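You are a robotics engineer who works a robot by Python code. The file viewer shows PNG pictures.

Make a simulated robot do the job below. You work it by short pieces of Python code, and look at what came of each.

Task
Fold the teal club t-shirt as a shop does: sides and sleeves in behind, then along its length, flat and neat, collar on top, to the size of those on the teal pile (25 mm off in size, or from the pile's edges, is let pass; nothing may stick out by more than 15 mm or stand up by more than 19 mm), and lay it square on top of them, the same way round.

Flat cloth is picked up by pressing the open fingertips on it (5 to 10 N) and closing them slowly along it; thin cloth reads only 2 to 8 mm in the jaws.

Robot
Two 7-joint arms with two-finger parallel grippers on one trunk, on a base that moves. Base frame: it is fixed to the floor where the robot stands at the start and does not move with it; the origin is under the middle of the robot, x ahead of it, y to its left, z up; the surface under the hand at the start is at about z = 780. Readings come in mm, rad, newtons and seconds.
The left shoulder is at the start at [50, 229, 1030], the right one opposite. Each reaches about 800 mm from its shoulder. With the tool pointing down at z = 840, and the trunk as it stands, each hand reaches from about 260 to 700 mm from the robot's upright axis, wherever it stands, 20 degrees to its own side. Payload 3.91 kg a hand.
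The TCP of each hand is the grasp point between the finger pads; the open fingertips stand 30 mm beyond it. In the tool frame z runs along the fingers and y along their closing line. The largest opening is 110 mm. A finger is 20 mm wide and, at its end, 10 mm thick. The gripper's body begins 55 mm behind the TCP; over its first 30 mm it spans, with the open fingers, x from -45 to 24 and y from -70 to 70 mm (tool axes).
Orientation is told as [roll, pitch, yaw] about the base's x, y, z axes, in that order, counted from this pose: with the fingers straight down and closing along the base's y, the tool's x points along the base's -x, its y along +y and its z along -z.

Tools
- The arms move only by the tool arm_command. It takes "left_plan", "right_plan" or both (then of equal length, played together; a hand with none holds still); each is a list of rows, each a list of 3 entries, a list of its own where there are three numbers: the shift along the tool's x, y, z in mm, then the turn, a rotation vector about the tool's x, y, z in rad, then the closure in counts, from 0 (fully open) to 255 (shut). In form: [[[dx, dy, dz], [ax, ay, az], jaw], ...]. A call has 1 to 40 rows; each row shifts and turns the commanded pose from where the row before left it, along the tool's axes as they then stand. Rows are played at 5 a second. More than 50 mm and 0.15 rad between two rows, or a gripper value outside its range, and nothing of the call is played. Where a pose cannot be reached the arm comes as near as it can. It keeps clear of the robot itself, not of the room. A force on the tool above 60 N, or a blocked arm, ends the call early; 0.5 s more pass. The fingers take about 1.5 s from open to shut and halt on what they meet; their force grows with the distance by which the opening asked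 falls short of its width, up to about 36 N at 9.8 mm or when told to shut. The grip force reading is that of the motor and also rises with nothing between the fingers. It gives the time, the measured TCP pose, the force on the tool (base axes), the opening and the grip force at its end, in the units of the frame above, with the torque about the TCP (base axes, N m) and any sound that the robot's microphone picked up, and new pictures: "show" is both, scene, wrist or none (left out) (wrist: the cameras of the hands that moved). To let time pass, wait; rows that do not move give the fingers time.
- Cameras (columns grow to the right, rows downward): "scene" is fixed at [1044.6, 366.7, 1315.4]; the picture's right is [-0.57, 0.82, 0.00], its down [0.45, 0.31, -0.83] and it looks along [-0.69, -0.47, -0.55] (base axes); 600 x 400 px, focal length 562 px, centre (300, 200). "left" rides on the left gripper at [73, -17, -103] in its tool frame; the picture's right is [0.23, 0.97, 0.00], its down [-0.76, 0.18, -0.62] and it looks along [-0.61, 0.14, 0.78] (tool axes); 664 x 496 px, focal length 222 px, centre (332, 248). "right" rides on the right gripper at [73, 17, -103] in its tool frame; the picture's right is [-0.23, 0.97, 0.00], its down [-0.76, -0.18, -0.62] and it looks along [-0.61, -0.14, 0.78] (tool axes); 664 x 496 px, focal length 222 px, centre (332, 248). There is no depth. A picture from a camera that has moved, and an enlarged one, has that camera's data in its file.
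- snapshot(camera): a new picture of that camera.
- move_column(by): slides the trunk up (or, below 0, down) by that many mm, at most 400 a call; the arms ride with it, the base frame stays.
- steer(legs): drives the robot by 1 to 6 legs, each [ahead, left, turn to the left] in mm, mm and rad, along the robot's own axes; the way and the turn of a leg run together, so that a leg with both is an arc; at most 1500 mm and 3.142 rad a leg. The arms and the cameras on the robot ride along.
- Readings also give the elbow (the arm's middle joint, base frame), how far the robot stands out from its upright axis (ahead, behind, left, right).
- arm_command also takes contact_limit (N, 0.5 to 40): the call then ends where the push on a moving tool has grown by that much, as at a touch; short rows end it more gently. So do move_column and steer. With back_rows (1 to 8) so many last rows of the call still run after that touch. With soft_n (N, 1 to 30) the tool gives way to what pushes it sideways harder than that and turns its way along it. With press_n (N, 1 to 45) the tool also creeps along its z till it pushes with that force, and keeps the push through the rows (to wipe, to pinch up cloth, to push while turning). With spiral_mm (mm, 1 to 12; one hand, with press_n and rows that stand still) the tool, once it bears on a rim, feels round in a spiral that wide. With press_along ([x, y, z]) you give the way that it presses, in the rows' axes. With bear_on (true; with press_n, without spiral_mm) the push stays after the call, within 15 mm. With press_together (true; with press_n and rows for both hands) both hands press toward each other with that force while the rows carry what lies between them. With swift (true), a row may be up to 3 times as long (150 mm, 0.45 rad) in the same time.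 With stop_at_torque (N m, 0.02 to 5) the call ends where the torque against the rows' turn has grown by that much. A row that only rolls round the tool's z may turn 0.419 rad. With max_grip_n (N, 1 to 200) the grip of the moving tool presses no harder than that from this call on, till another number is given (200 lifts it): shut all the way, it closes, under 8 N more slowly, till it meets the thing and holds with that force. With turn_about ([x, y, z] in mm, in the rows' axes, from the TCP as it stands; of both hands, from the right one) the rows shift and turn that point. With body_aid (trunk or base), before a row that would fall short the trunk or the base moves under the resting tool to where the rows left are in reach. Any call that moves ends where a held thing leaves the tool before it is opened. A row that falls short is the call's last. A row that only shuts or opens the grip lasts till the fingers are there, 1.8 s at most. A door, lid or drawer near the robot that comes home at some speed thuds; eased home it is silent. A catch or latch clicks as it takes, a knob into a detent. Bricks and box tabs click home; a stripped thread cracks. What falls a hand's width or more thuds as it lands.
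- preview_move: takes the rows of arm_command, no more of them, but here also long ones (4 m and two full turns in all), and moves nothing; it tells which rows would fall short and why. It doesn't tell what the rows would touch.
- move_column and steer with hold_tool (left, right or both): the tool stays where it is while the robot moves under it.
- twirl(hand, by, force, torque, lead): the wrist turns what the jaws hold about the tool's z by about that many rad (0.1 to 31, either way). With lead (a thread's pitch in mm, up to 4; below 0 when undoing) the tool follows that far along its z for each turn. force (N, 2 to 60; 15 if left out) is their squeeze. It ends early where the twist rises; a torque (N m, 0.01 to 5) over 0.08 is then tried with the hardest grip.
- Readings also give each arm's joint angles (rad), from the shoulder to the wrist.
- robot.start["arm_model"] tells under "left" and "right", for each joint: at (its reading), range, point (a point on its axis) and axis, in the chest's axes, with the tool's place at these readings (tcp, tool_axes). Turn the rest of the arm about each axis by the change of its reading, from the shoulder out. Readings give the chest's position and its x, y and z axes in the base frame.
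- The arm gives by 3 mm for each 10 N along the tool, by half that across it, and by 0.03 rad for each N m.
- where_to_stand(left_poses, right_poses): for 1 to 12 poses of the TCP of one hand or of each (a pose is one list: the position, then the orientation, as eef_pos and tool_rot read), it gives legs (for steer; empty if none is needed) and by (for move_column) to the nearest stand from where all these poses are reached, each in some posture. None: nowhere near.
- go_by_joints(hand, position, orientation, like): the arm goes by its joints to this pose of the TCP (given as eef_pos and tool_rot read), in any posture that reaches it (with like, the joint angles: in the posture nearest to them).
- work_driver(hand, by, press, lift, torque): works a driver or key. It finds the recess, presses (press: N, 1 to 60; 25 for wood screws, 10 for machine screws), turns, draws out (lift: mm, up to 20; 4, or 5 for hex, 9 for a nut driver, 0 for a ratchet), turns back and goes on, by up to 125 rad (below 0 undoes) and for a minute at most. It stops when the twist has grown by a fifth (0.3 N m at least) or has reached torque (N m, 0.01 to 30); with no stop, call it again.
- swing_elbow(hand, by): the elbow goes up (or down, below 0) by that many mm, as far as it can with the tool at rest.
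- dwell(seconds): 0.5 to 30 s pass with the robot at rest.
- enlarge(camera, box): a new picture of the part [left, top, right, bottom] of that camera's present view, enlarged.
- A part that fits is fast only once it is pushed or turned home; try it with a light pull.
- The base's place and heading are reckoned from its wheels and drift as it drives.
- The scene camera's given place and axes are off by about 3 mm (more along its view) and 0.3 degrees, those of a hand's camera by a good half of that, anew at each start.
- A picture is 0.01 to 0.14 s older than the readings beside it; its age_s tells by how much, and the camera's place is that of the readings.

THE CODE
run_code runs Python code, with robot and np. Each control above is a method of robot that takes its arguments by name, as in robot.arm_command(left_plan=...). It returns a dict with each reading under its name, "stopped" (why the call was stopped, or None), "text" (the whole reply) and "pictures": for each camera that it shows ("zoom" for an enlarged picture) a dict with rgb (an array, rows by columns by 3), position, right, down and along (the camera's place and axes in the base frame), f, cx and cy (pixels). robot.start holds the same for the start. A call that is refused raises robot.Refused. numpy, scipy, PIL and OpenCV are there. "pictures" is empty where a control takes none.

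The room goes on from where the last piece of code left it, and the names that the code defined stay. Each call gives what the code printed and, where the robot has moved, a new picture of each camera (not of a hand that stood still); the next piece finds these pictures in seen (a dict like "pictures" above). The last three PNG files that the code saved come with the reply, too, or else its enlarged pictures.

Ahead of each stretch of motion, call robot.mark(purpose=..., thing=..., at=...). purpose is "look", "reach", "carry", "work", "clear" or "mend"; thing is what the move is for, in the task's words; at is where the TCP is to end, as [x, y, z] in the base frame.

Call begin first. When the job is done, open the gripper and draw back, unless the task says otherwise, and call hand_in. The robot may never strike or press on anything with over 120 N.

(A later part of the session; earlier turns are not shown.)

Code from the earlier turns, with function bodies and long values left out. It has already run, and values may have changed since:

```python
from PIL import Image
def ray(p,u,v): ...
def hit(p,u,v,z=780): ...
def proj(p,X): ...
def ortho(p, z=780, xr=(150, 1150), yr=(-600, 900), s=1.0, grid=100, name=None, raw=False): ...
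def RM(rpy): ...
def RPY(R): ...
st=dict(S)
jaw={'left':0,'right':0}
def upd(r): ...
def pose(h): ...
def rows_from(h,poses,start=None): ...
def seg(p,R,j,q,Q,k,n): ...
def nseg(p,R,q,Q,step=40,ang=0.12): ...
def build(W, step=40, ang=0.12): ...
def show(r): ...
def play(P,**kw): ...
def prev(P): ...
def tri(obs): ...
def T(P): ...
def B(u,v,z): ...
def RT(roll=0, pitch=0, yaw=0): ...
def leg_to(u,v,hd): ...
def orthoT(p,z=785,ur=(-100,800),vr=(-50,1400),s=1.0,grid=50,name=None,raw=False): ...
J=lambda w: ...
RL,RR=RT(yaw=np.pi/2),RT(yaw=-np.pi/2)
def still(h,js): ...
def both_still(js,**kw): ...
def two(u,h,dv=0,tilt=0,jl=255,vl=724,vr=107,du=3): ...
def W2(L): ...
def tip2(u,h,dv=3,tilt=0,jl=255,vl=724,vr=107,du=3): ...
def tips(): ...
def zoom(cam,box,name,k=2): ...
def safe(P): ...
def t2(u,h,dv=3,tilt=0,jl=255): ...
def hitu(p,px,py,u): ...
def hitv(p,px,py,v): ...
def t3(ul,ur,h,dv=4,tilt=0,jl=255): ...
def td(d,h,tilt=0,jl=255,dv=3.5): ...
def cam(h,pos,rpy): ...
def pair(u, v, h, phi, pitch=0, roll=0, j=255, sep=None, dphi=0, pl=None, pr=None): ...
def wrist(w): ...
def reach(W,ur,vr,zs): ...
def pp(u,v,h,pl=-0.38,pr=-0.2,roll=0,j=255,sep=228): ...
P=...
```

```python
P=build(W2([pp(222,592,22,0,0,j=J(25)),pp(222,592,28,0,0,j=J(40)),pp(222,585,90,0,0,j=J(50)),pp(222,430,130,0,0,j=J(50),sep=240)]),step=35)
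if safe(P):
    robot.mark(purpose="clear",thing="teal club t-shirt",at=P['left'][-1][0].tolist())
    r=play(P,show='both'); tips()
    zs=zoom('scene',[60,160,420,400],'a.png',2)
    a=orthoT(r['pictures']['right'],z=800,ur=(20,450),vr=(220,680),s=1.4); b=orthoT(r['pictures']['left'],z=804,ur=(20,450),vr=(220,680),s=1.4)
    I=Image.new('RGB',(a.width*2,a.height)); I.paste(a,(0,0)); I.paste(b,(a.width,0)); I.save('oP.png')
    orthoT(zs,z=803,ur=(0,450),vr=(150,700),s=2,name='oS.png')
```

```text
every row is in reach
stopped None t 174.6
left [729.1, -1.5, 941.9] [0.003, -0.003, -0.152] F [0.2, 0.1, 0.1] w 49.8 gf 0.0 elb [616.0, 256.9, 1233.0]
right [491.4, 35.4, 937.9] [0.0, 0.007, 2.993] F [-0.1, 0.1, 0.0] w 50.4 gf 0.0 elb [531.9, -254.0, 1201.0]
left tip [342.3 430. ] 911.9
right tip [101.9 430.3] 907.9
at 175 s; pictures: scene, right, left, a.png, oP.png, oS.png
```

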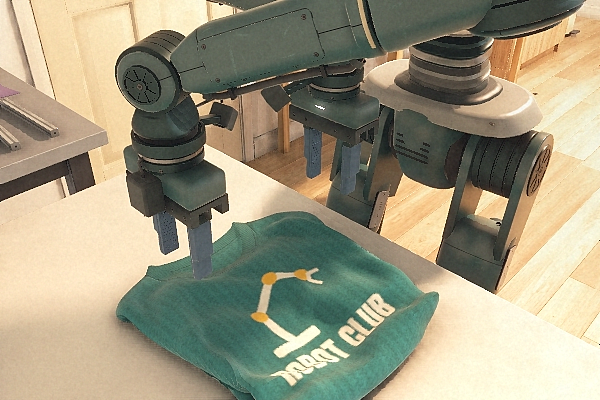

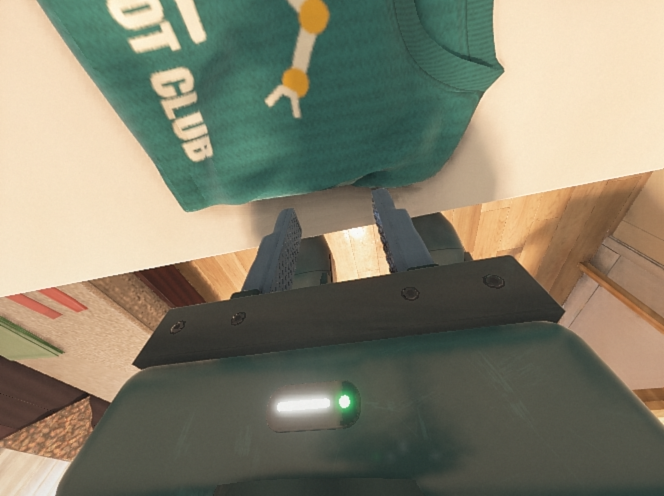

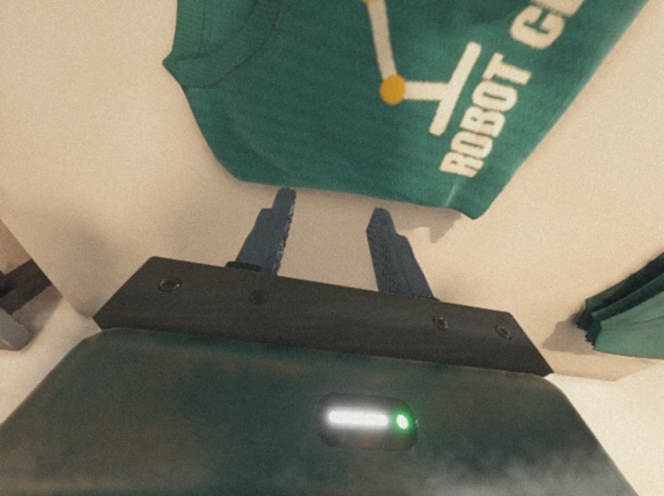

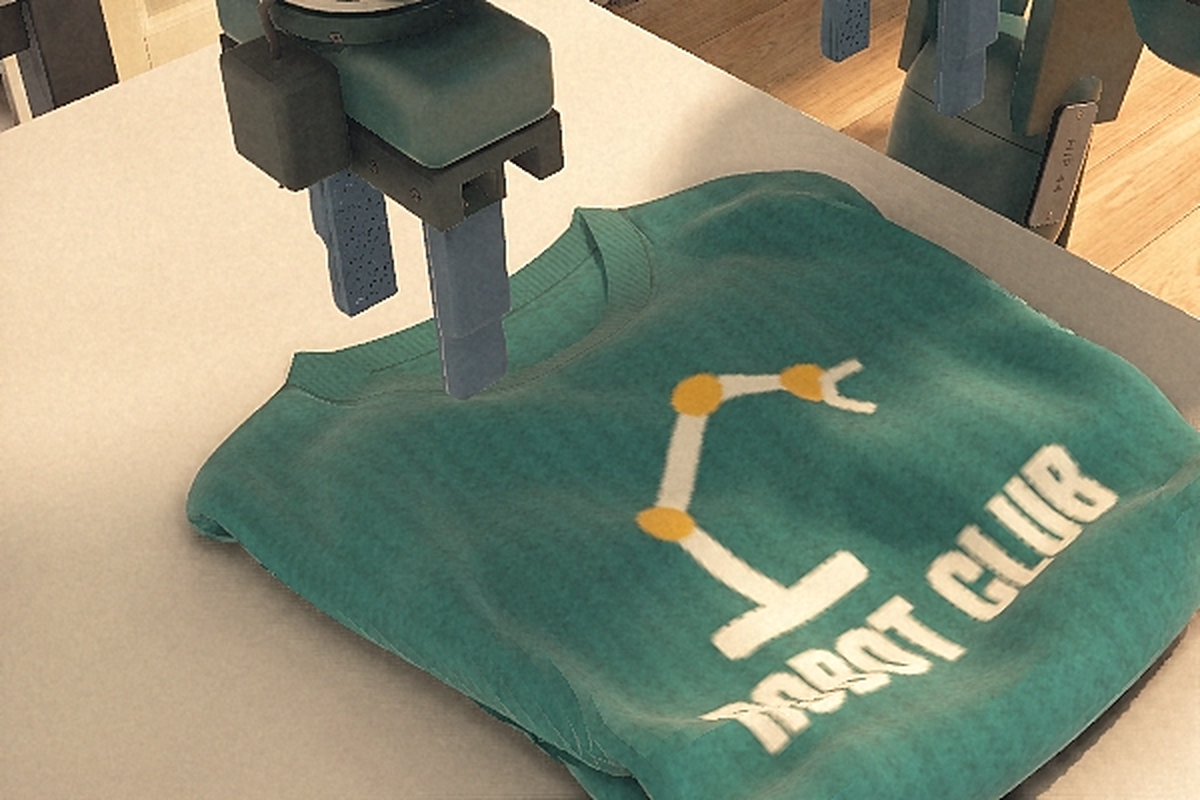

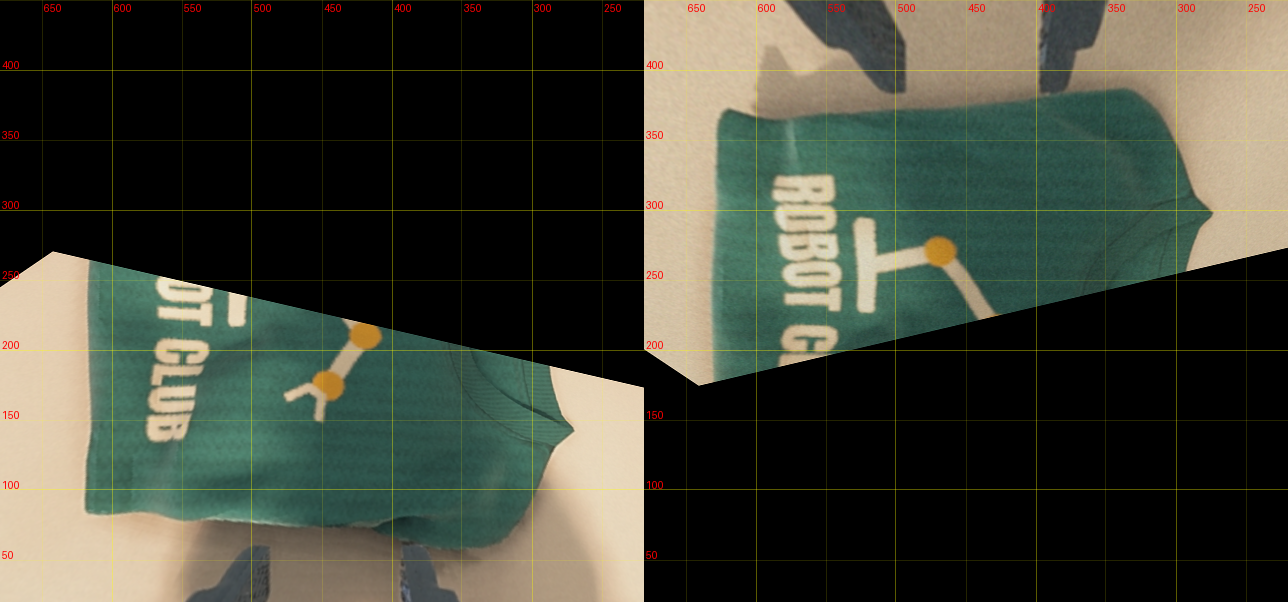

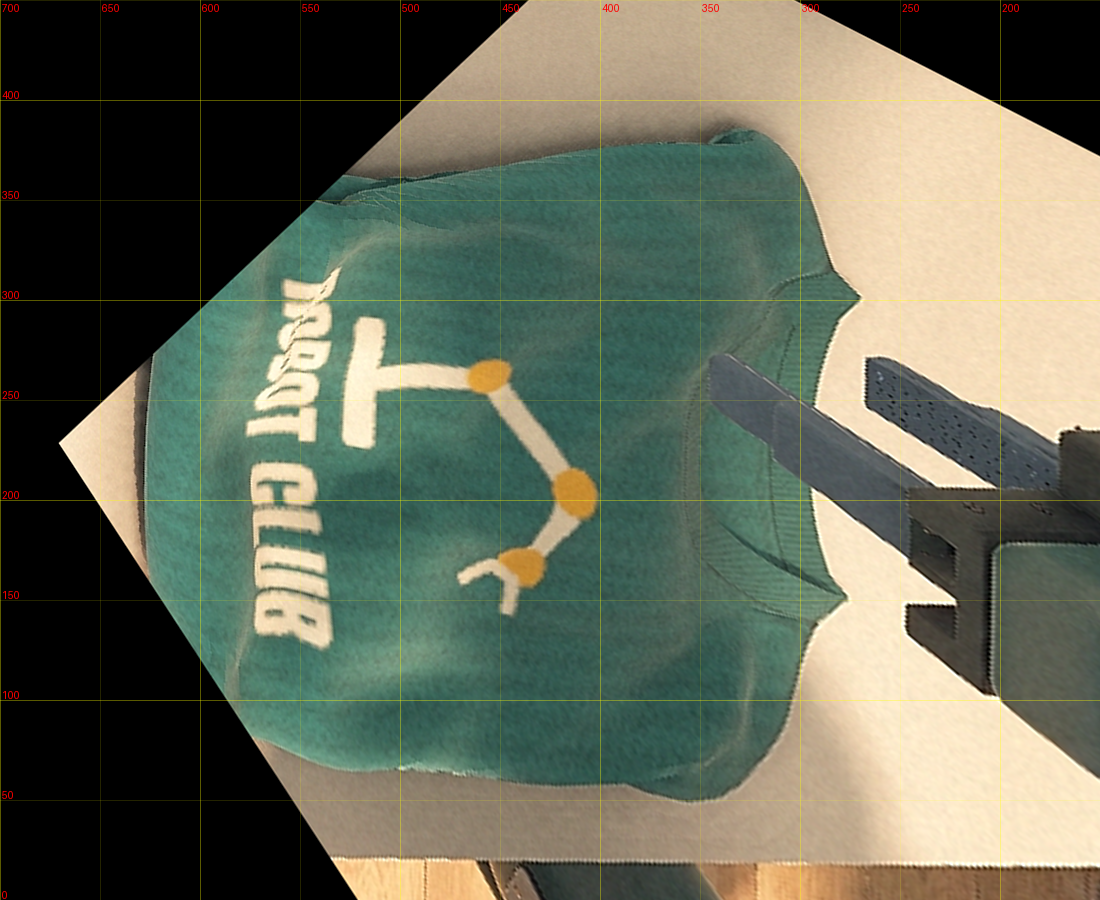

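```python
def tipw(h,u,v,hh,R,j):
    return (B(u,v,(782 if h=='left' else 778)+hh)-30*R[:,2],R,j)
W={'left':[tipw('left',280,530,140,RT(yaw=0.8),J(50)),tipw('left',170,570,130,RL,J(50))],
   'right':[tipw('right',115,345,110,RT(yaw=-2.4),J(45)),tipw('right',143,298,55,RR,J(42))]}
P=build(W)
if safe(P):
    robot.mark(purpose="mend",thing="teal club t-shirt, collar tip",at=B(143,298,810).tolist())
    r=play(P,show='both'); tips()
    orthoT(r['pictures']['right'],z=786,ur=(30,330),vr=(220,420),s=3.5,grid=25,name='oR.png')
    zs=zoom('scene',[180,180,360,300],'a.png',2)
```

```text
every row is in reach
stopped None t 178.0
left [580.1, 162.8, 942.1] [0.002, -0.002, 1.416] F [0.2, -0.1, -0.1] w 49.8 gf 0.1 elb [574.9, 437.0, 1255.0]
right [511.9, -102.4, 862.3] [0.002, -0.002, -1.723] F [0.5, 0.8, -0.1] w 41.4 gf 0.0 elb [488.9, -352.1, 1218.8]
left tip [169.9 569.7] 912.1
right tip [142.9 297.1] 832.3
at 178 s; pictures: scene, right, left, oR.png, a.png
```

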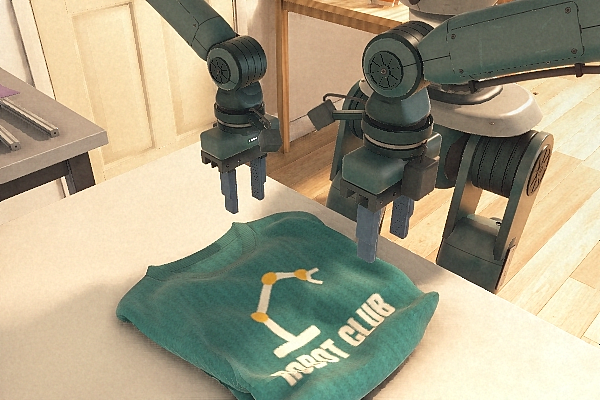

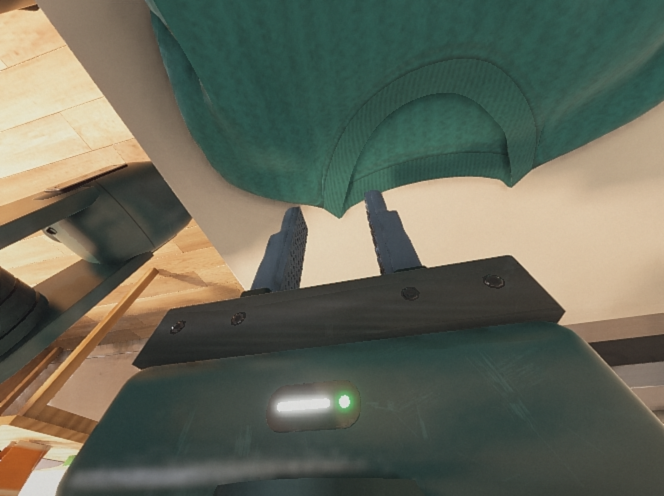

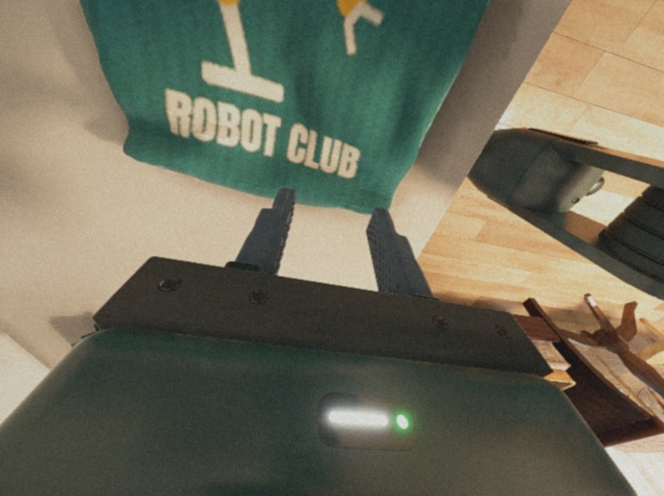

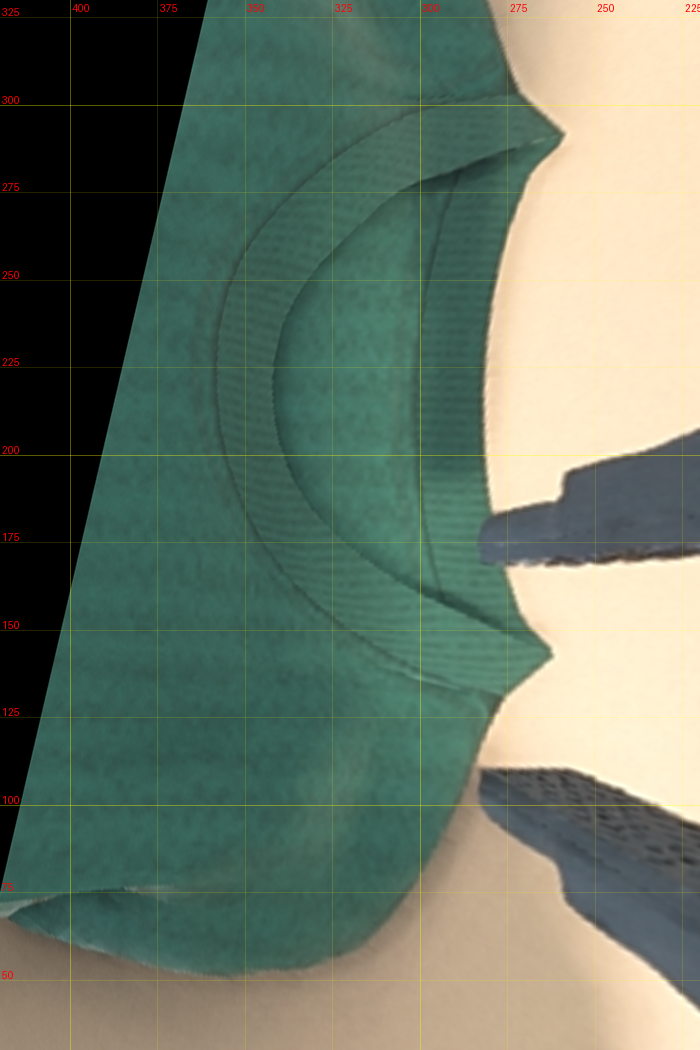

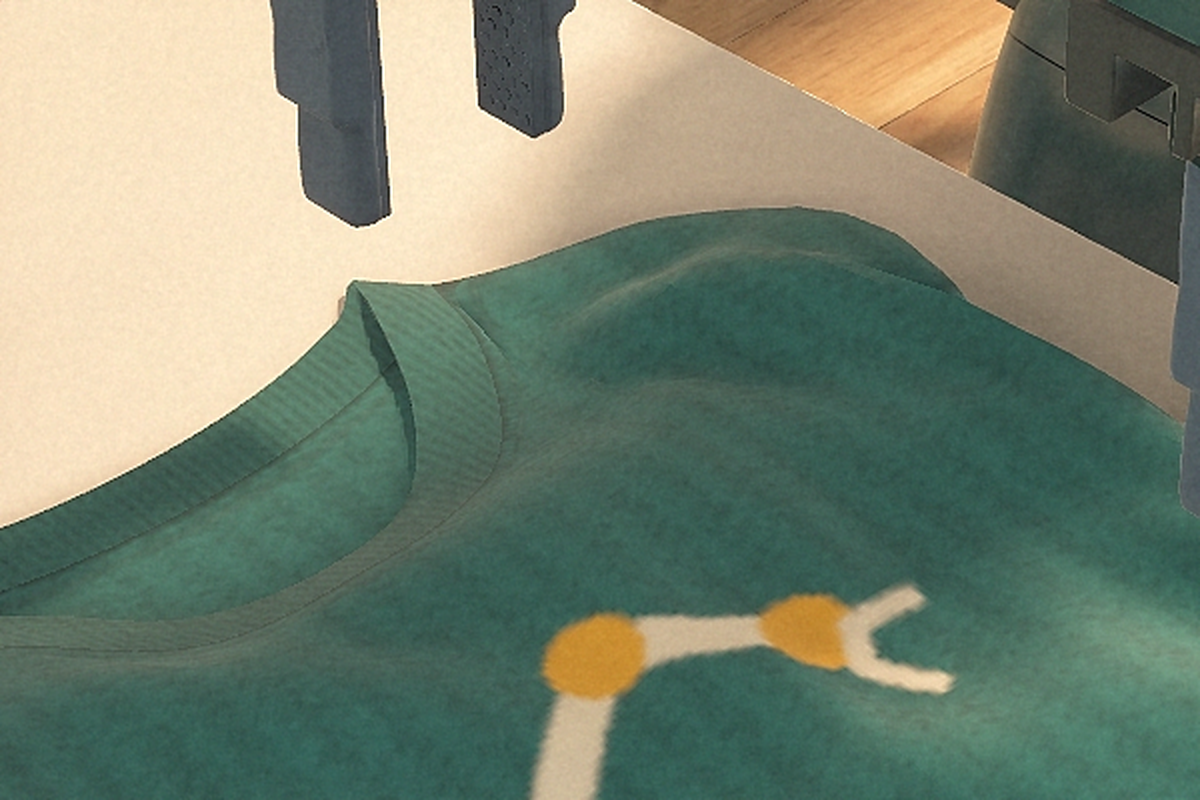

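```python
def one_still(h,js,**kw):
    r=upd(robot.arm_command(**{h+'_plan':still(h,js)},**kw)); jaw[h]=js[-1]; show(r); return r
P=build({'right':[tipw('right',140,293,12,RR,J(42))]},step=22)
r=play(P)
r=one_still('right',[J(42)]*7,press_n=7)
if st['right_wrist_force'][2]<4: r=one_still('right',[J(42)]*4,press_n=7)
if st['right_wrist_force'][2]>4:
    r=one_still('right',[J(w) for w in(36,30,24,18,0)],press_n=7)
    P=build({'right':[tipw('right',145,295,50,RR,255),tipw('right',200,305,125,RR,255)]},step=18)
    robot.mark(purpose="mend",thing="teal club t-shirt, peel back the collar half",at=P['right'][-1][0].tolist())
    r=play(P,show='both')
    zs=zoom('scene',[90,120,450,360],'a.png',2)
```

```text
stopped None t 178.9
left [580.1, 162.9, 942.5] [0.002, 0.0, 1.416] F [0.1, 0.0, 0.0] w 49.8 gf 0.1 elb [574.9, 437.0, 1256.1]
right [508.8, -106.2, 820.1] [0.0, 0.0, -1.723] F [0.4, 0.1, 0.1] w 41.4 gf 0.1 elb [479.8, -351.2, 1182.0]
stopped None t 180.4
left [579.7, 163.0, 942.6] [0.0, 0.0, 1.416] F [0.0, 0.0, 0.1] w 49.8 gf 0.1 elb [574.9, 437.0, 1256.1]
right [508.6, -105.5, 807.9] [0.0, 0.002, -1.724] F [-0.5, -0.8, 7.9] w 41.4 gf 0.1 elb [478.9, -348.0, 1174.0]
stopped None t 187.8
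left [579.7, 163.0, 942.6] [0.002, 0.0, 1.416] F [0.0, 0.0, 0.1] w 49.8 gf 0.1 elb [574.9, 437.0, 1256.1]
right [508.7, -105.3, 807.9] [-0.009, 0.005, -1.723] F [-0.8, -0.6, 8.3] w 3.2 gf 30.2 elb [478.9, -349.3, 1173.1]
stopped None t 190.8
left [580.0, 162.9, 942.5] [0.002, 0.0, 1.416] F [-0.2, 0.0, 0.2] w 49.8 gf 0.0 elb [574.9, 437.0, 1256.1]
right [568.1, -102.9, 929.8] [0.005, -0.007, -1.726] F [0.0, 0.4, -0.2] w 3.2 gf 30.6 elb [486.1, -360.1, 1250.0]
at 191 s; pictures: scene, right, a.png
```

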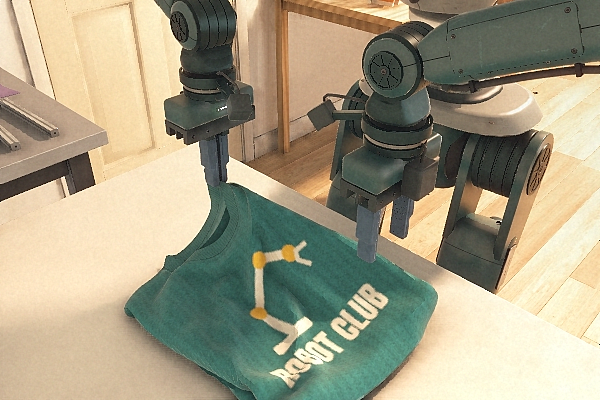

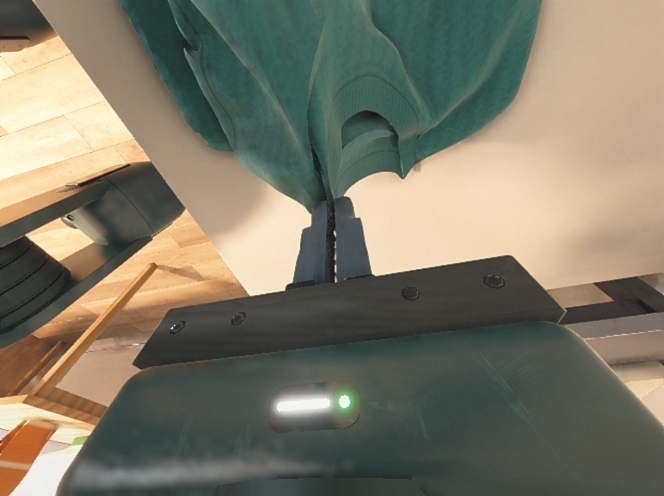

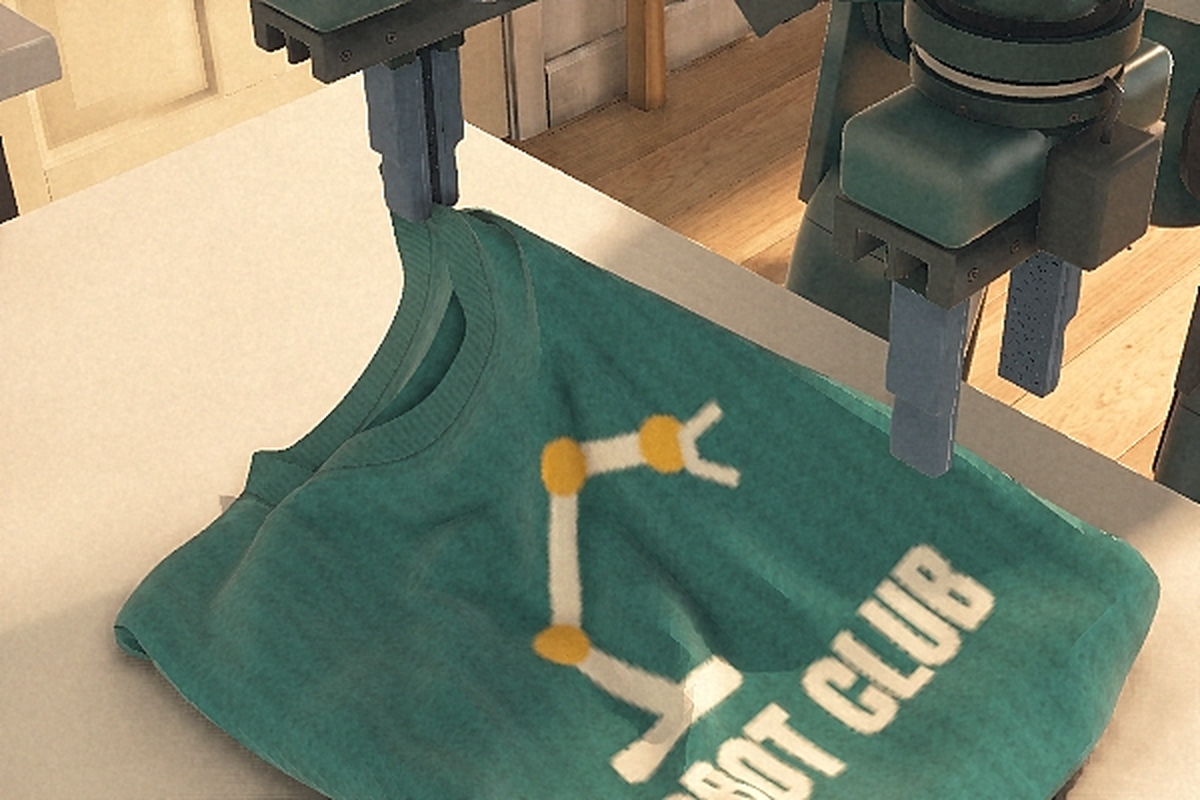

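```python
W={'right':[tipw('right',330,335,215,RR,255)],'left':[tipw('left',100,440,110,RL,J(50))]}
P=build(W,step=20)
if safe(P):
    robot.mark(purpose="mend",thing="teal club t-shirt, hem corner",at=P['left'][-1][0].tolist())
    r=play(P,show='both'); tips()
    a=orthoT(r['pictures']['right'],z=790,ur=(0,330),vr=(240,560),s=2,grid=25); b=orthoT(r['pictures']['left'],z=792,ur=(0,330),vr=(240,560),s=2,grid=25)
    I=Image.new('RGB',(a.width*2,a.height)); I.paste(a,(0,0)); I.paste(b,(a.width,0)); I.save('oP.png')
    zs=zoom('scene',[90,120,450,360],'a.png',2)
    zr=zoom('right',[100,0,400,225],'b.png',1.8)
```

```text
every row is in reach
stopped None t 194.0
left [492.0, 45.6, 921.6] [-0.005, -0.002, 1.415] F [0.0, 0.1, 0.0] w 49.8 gf 0.0 elb [612.8, 302.1, 1211.1]
right [702.8, -94.3, 1023.8] [0.003, 0.004, -1.719] F [0.1, 0.0, -0.7] w 3.2 gf 30.1 elb [512.1, -316.0, 1285.9]
left tip [100.9 440.5] 891.6
right tip [330.4 334.3] 993.8
at 194 s; pictures: scene, right, left, oP.png, a.png, b.png
```

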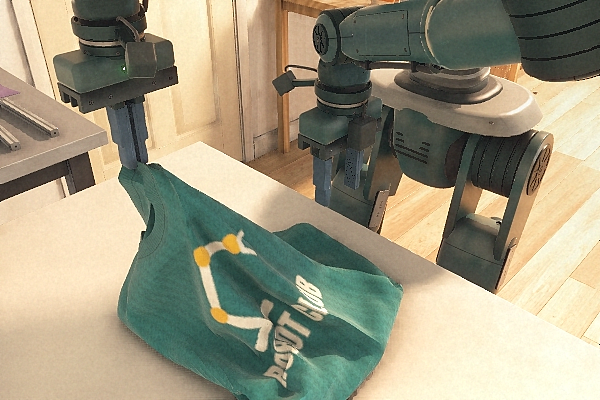

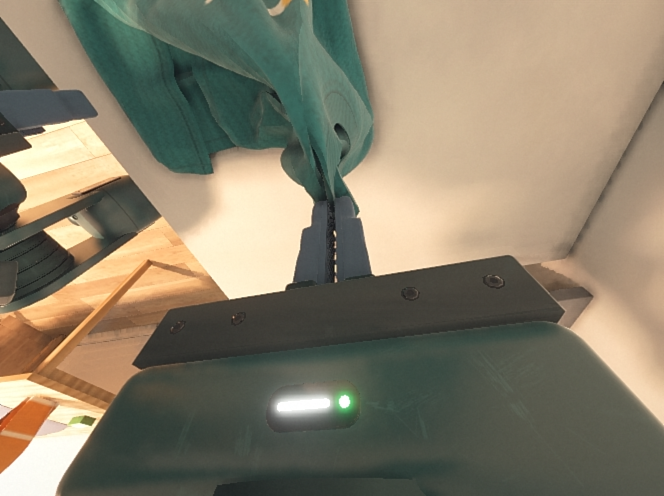

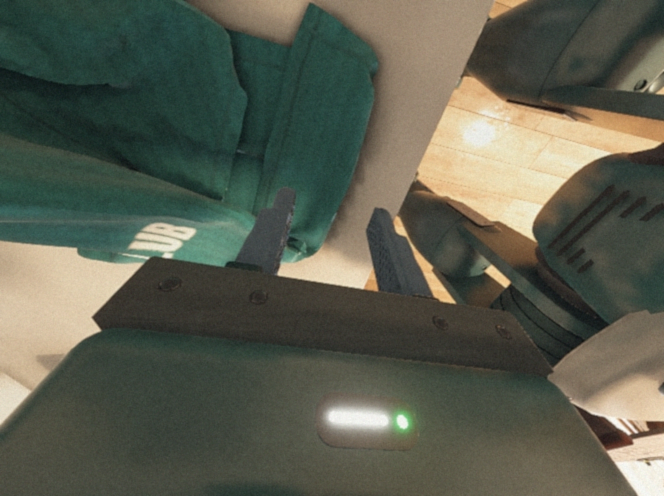

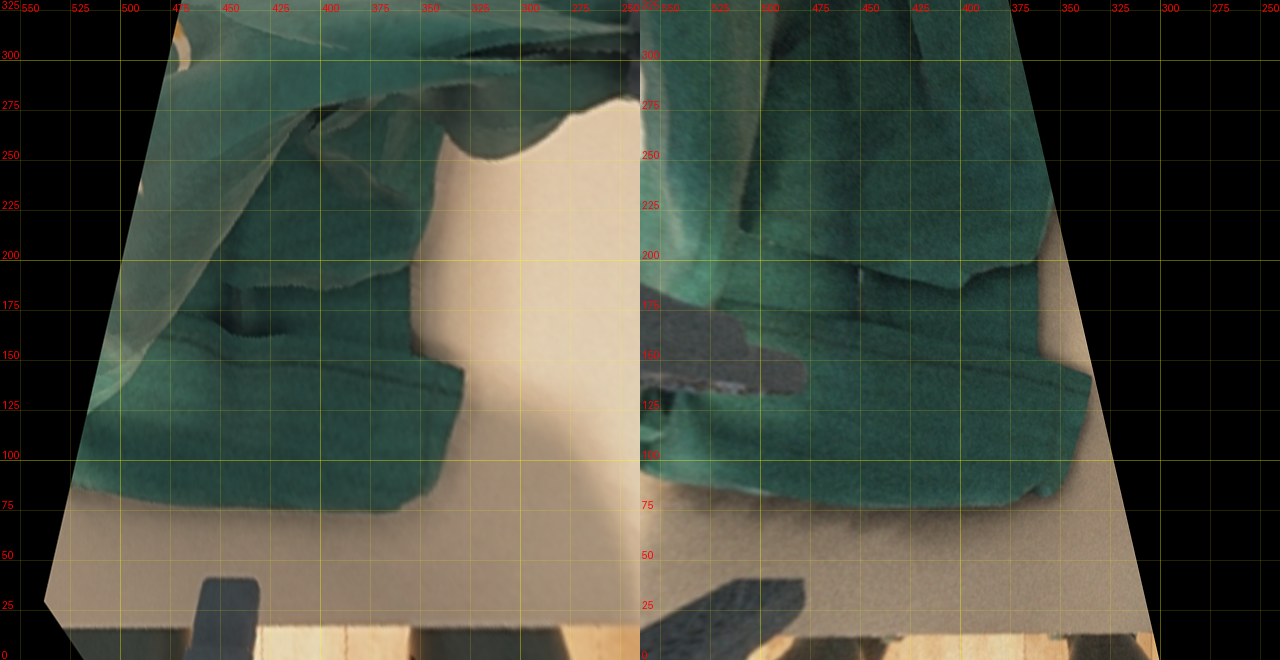

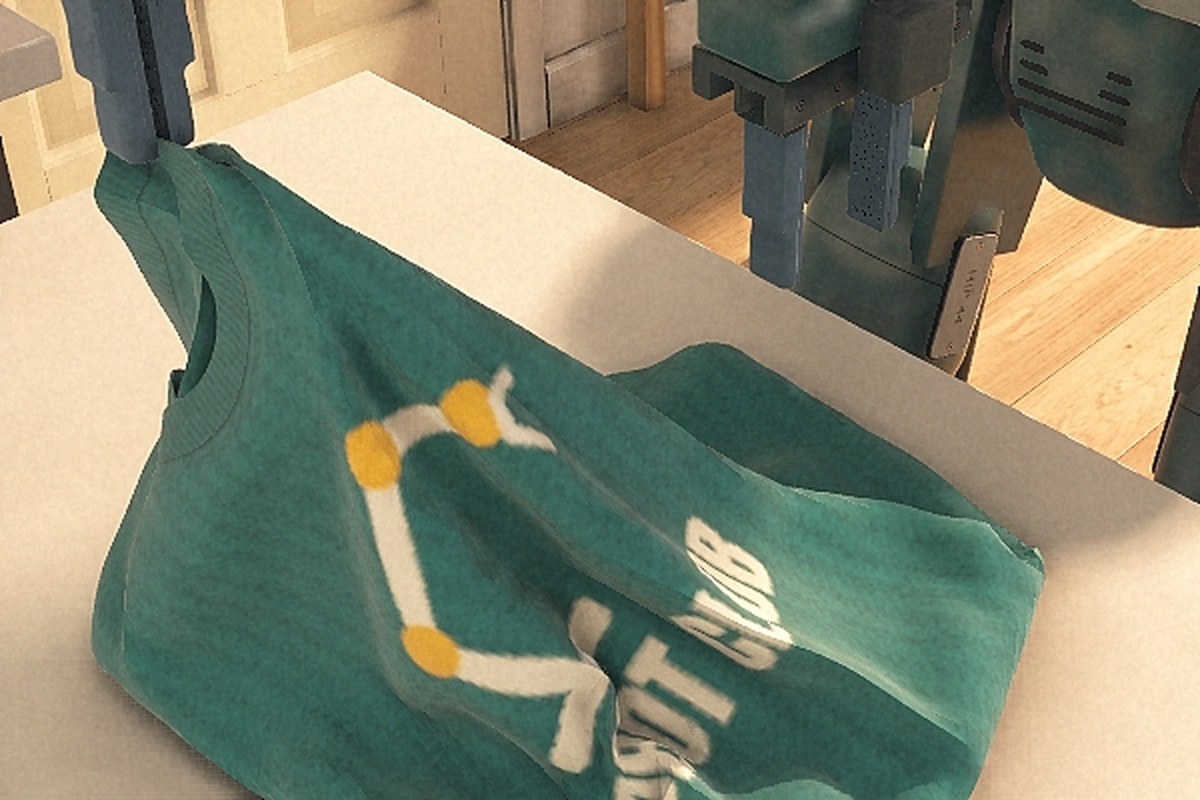

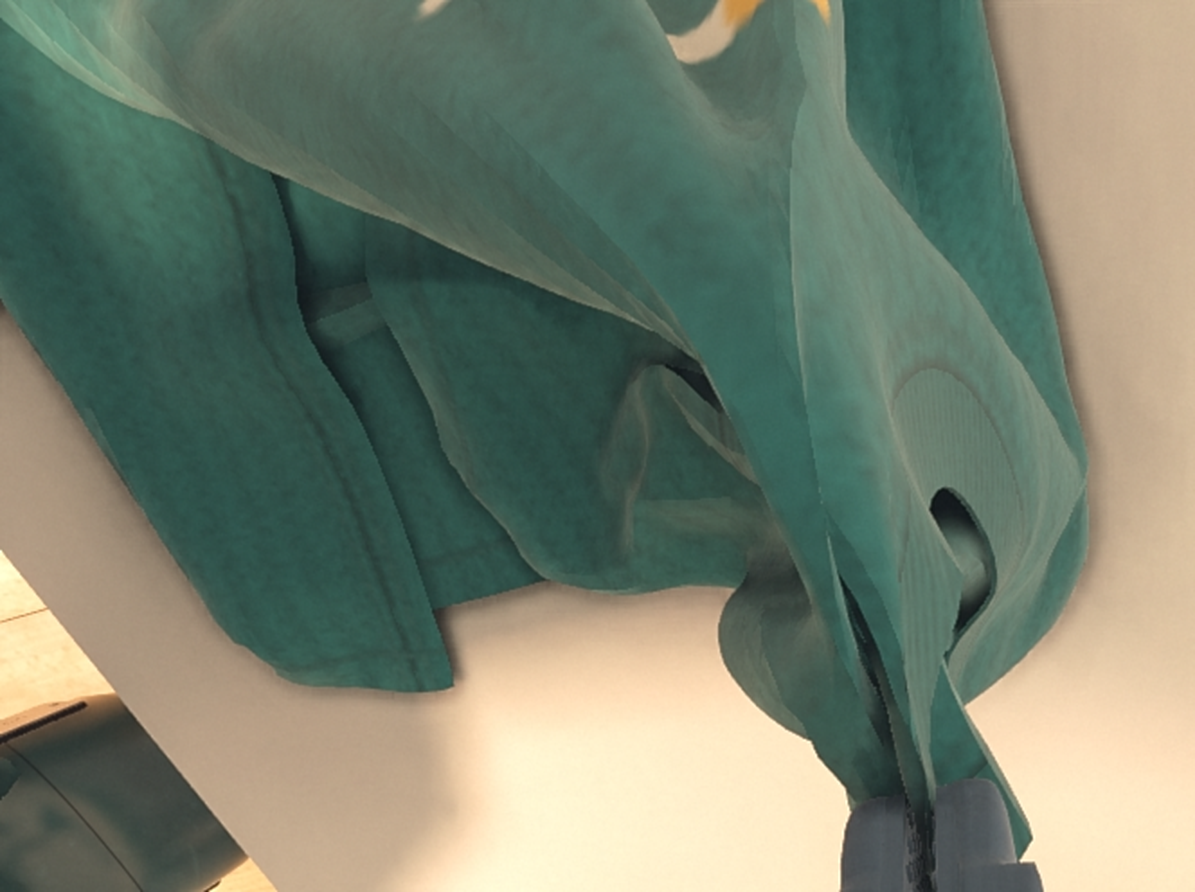

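```python
P=build({'left':[tipw('left',108,388,50,RL,J(50)),tipw('left',108,384,16,RL,J(50))]},step=28)
if safe(P):
    r=play(P)
    r=one_still('left',[J(50)]*7,press_n=7)
    if st['left_wrist_force'][2]<4: r=one_still('left',[J(50)]*4,press_n=7)
    if st['left_wrist_force'][2]>4:
        r=one_still('left',[J(w) for w in(44,38,32,26,20,0)],press_n=7)
        W={'left':[tipw('left',100,386,60,RL,255),tipw('left',85,400,260,RL,255)],'right':[tipw('right',330,330,250,RR,255),tipw('right',325,300,370,RR,255)]}
        P=build(W,step=22)
        if safe(P):
            robot.mark(purpose="mend",thing="teal club t-shirt, let it fall open",at=P['left'][-1][0].tolist())
            r=play(P,show='both'); tips()
            zs=zoom('scene',[0,0,600,400],'a.png',2)
```

```text
every row is in reach
stopped None t 195.9
left [490.4, -10.7, 827.9] [0.002, 0.002, 1.423] F [-0.3, 0.4, 0.1] w 49.8 gf 0.0 elb [592.9, 241.1, 1146.1]
right [702.9, -94.3, 1023.9] [0.003, 0.004, -1.719] F [0.2, 0.3, -0.6] w 3.2 gf 30.4 elb [512.1, -316.0, 1285.9]
stopped None t 197.6
left [490.5, -11.3, 812.1] [-0.002, 0.004, 1.422] F [-0.3, 1.3, 5.7] w 49.8 gf 0.0 elb [589.0, 239.1, 1137.1]
right [702.6, -94.2, 1024.1] [0.003, 0.004, -1.719] F [0.2, 0.4, -0.6] w 3.2 gf 30.7 elb [512.1, -316.0, 1285.9]
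stopped None t 200.1
left [491.0, -11.8, 812.4] [0.0, 0.007, 1.421] F [0.3, 0.1, 7.8] w 7.2 gf 28.2 elb [588.9, 239.9, 1137.0]
right [702.6, -94.2, 1024.0] [0.003, 0.004, -1.719] F [0.0, 0.4, -0.6] w 3.2 gf 30.1 elb [512.1, -316.0, 1285.9]
every row is in reach
stopped None t 203.2
left [470.7, 7.5, 1070.0] [0.005, -0.002, 1.417] F [0.0, -0.3, -0.6] w 7.0 gf 27.2 elb [616.9, 270.1, 1277.9]
right [693.3, -127.6, 1177.6] [-0.002, -0.002, -1.732] F [0.1, 0.1, -1.0] w 3.2 gf 30.4 elb [481.0, -340.0, 1357.0]
left tip [ 85.3 399.6] 1040.0
right tip [325.9 299.8] 1147.6
at 203 s; pictures: scene, right, left, a.png
```

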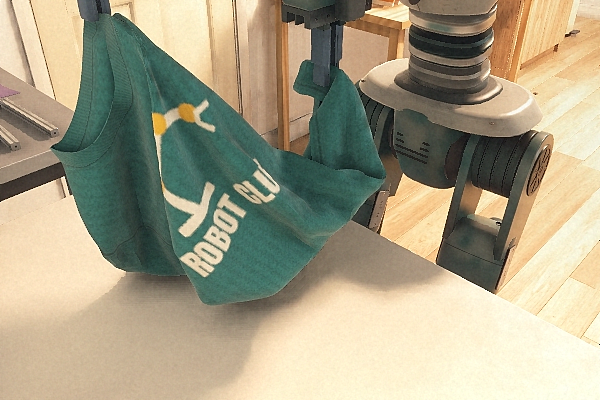

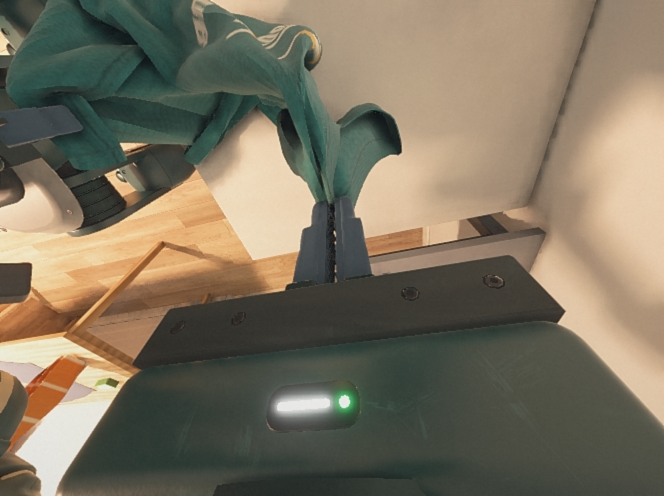

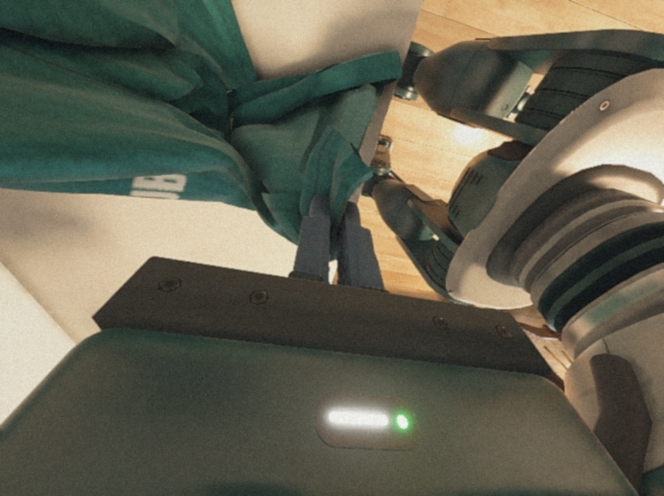

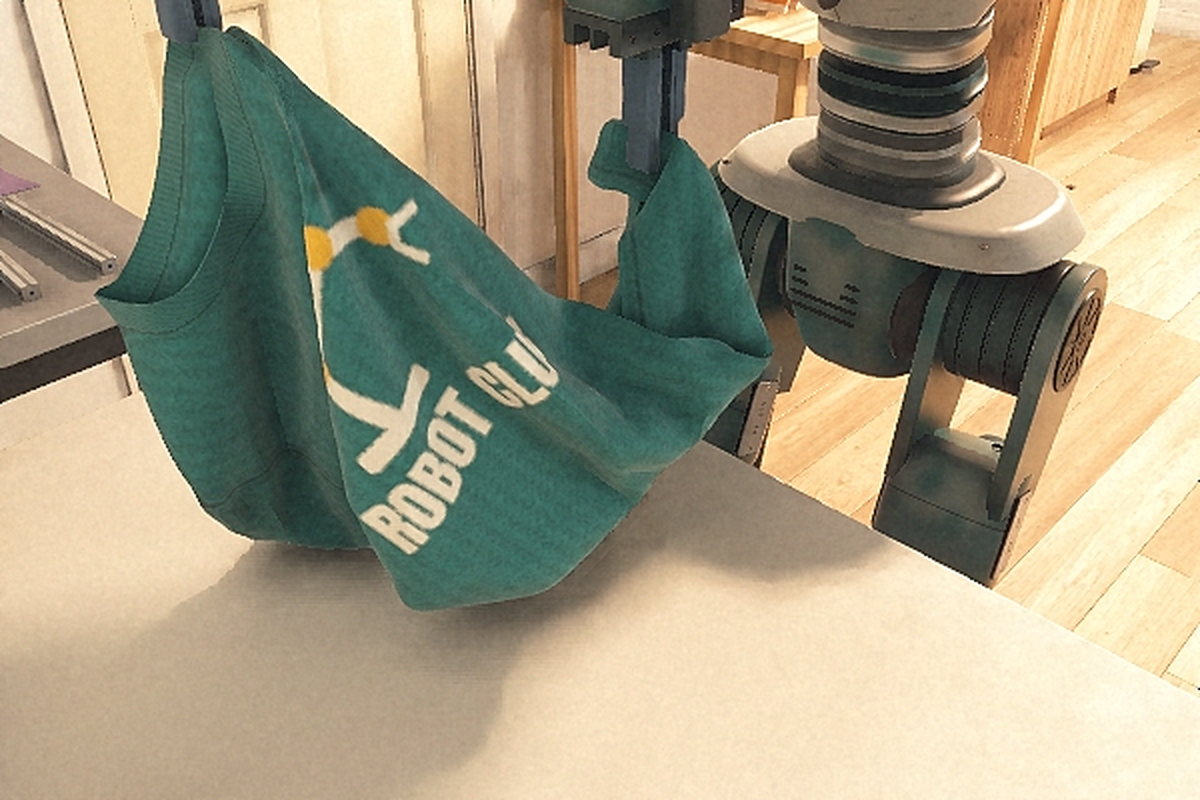

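```python
W={'left':[tipw('left',110,470,500,RL,255),tipw('left',215,715,570,RL,255)],'right':[tipw('right',300,240,520,RR,255),tipw('right',215,105,520,RR,255)]}
P=build(W,step=22); print(len(P['left']))
if safe(P):
    robot.mark(purpose="mend",thing="teal club t-shirt, let it fall open",at=P['left'][-1][0].tolist())
    r=play(P,show='both'); tips()
    zs=zoom('scene',[0,0,600,400],'a.png',2)
```

```text
25
every row is in reach
stopped None t 210.2
left [646.1, 297.4, 1383.0] [0.002, -0.002, 1.419] F [-1.1, -3.6, -1.1] w 7.0 gf 27.1 elb [459.0, 487.0, 1434.8]
right [554.3, -303.2, 1327.3] [-0.004, 0.005, -1.714] F [1.0, 3.6, -0.4] w 3.2 gf 30.2 elb [311.1, -438.3, 1404.0]
left tip [214.7 712.8] 1353.0
right tip [215.2 105.3] 1297.3
at 210 s; pictures: scene, right, left, a.png
```

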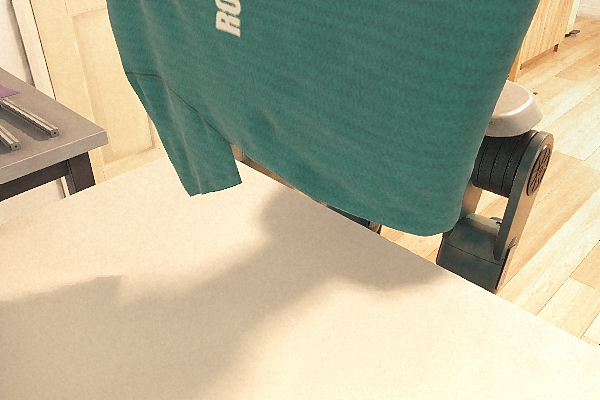

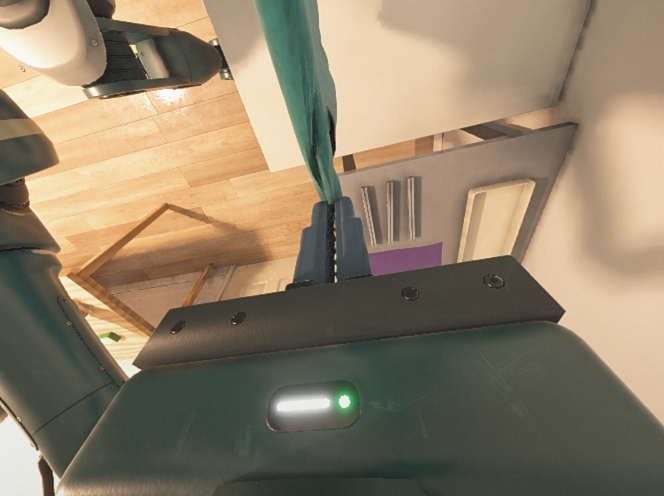

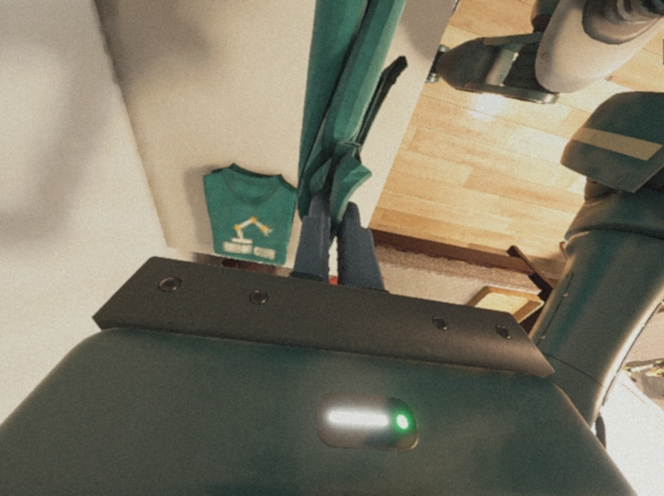

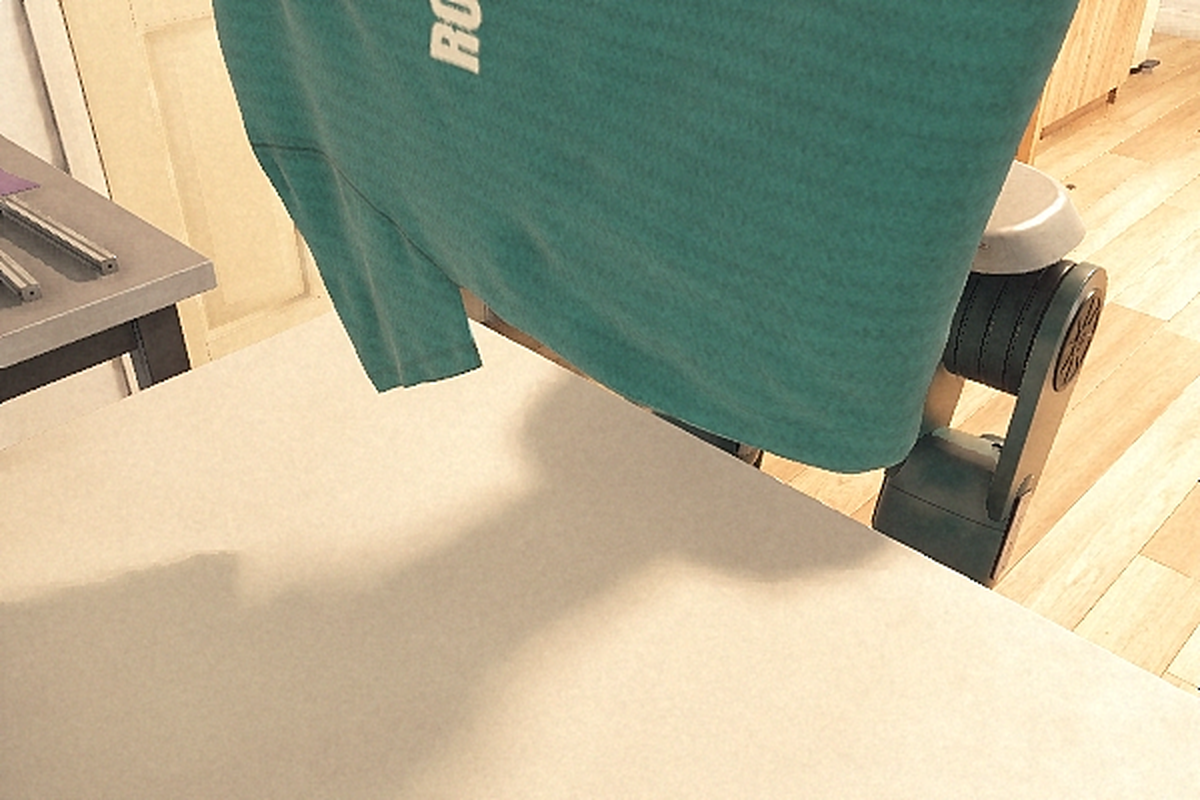

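```python
print(st['left_joint angles'])
for yw in(-0.9,-0.7,-0.5,-0.3):
    W={'left':[tipw('left',225,718,570,RT(yaw=0.5),255),tipw('left',235,726,570,RT(yaw=yw),255)],'right':[tipw('right',225,104,520,RR,255),tipw('right',235,102,520,RR,255)]}
    P=build(W,step=22)
    if safe(P): break
print(yw,len(P['left']))
robot.mark(purpose="mend",thing="teal club t-shirt, untwist the hem",at=P['left'][-1][0].tolist())
r=play(P,show='both'); tips()
zs=zoom('scene',[0,0,600,400],'a.png',2)
```

```text
[2.578, 0.881, -1.939, 1.559, -0.942, 2.011, -0.871]
left hand would fall short: row 19, 20, 21 (row 19: joint 6, 7 at its end (1 is at the shoulder); short by 2.0 mm and 0.105 rad; another posture of the arm reaches the last pose; with body_aid the robot looks for a place from which the rows are in reach)
left hand would fall short: row 18, 19 (row 18: joint 6, 7 at its end (1 is at the shoulder); short by 2.0 mm and 0.07 rad; another posture of the arm reaches the last pose; with body_aid the robot looks for a place from which the rows are in reach)
every row is in reach
-0.5 18
stopped None t 217.4
left [667.8, 307.3, 1381.6] [0.007, -0.004, -0.646] F [-0.6, -1.4, -1.1] w 6.4 gf 24.8 elb [466.0, 483.1, 1432.9]
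right [573.7, -309.3, 1328.2] [0.002, -0.002, -1.723] F [0.0, 0.8, -0.6] w 3.2 gf 30.2 elb [323.0, -433.1, 1407.0]
left tip [234.9 725.9] 1351.6
right tip [235.5 102. ] 1298.2
at 218 s; pictures: scene, right, left, a.png
```

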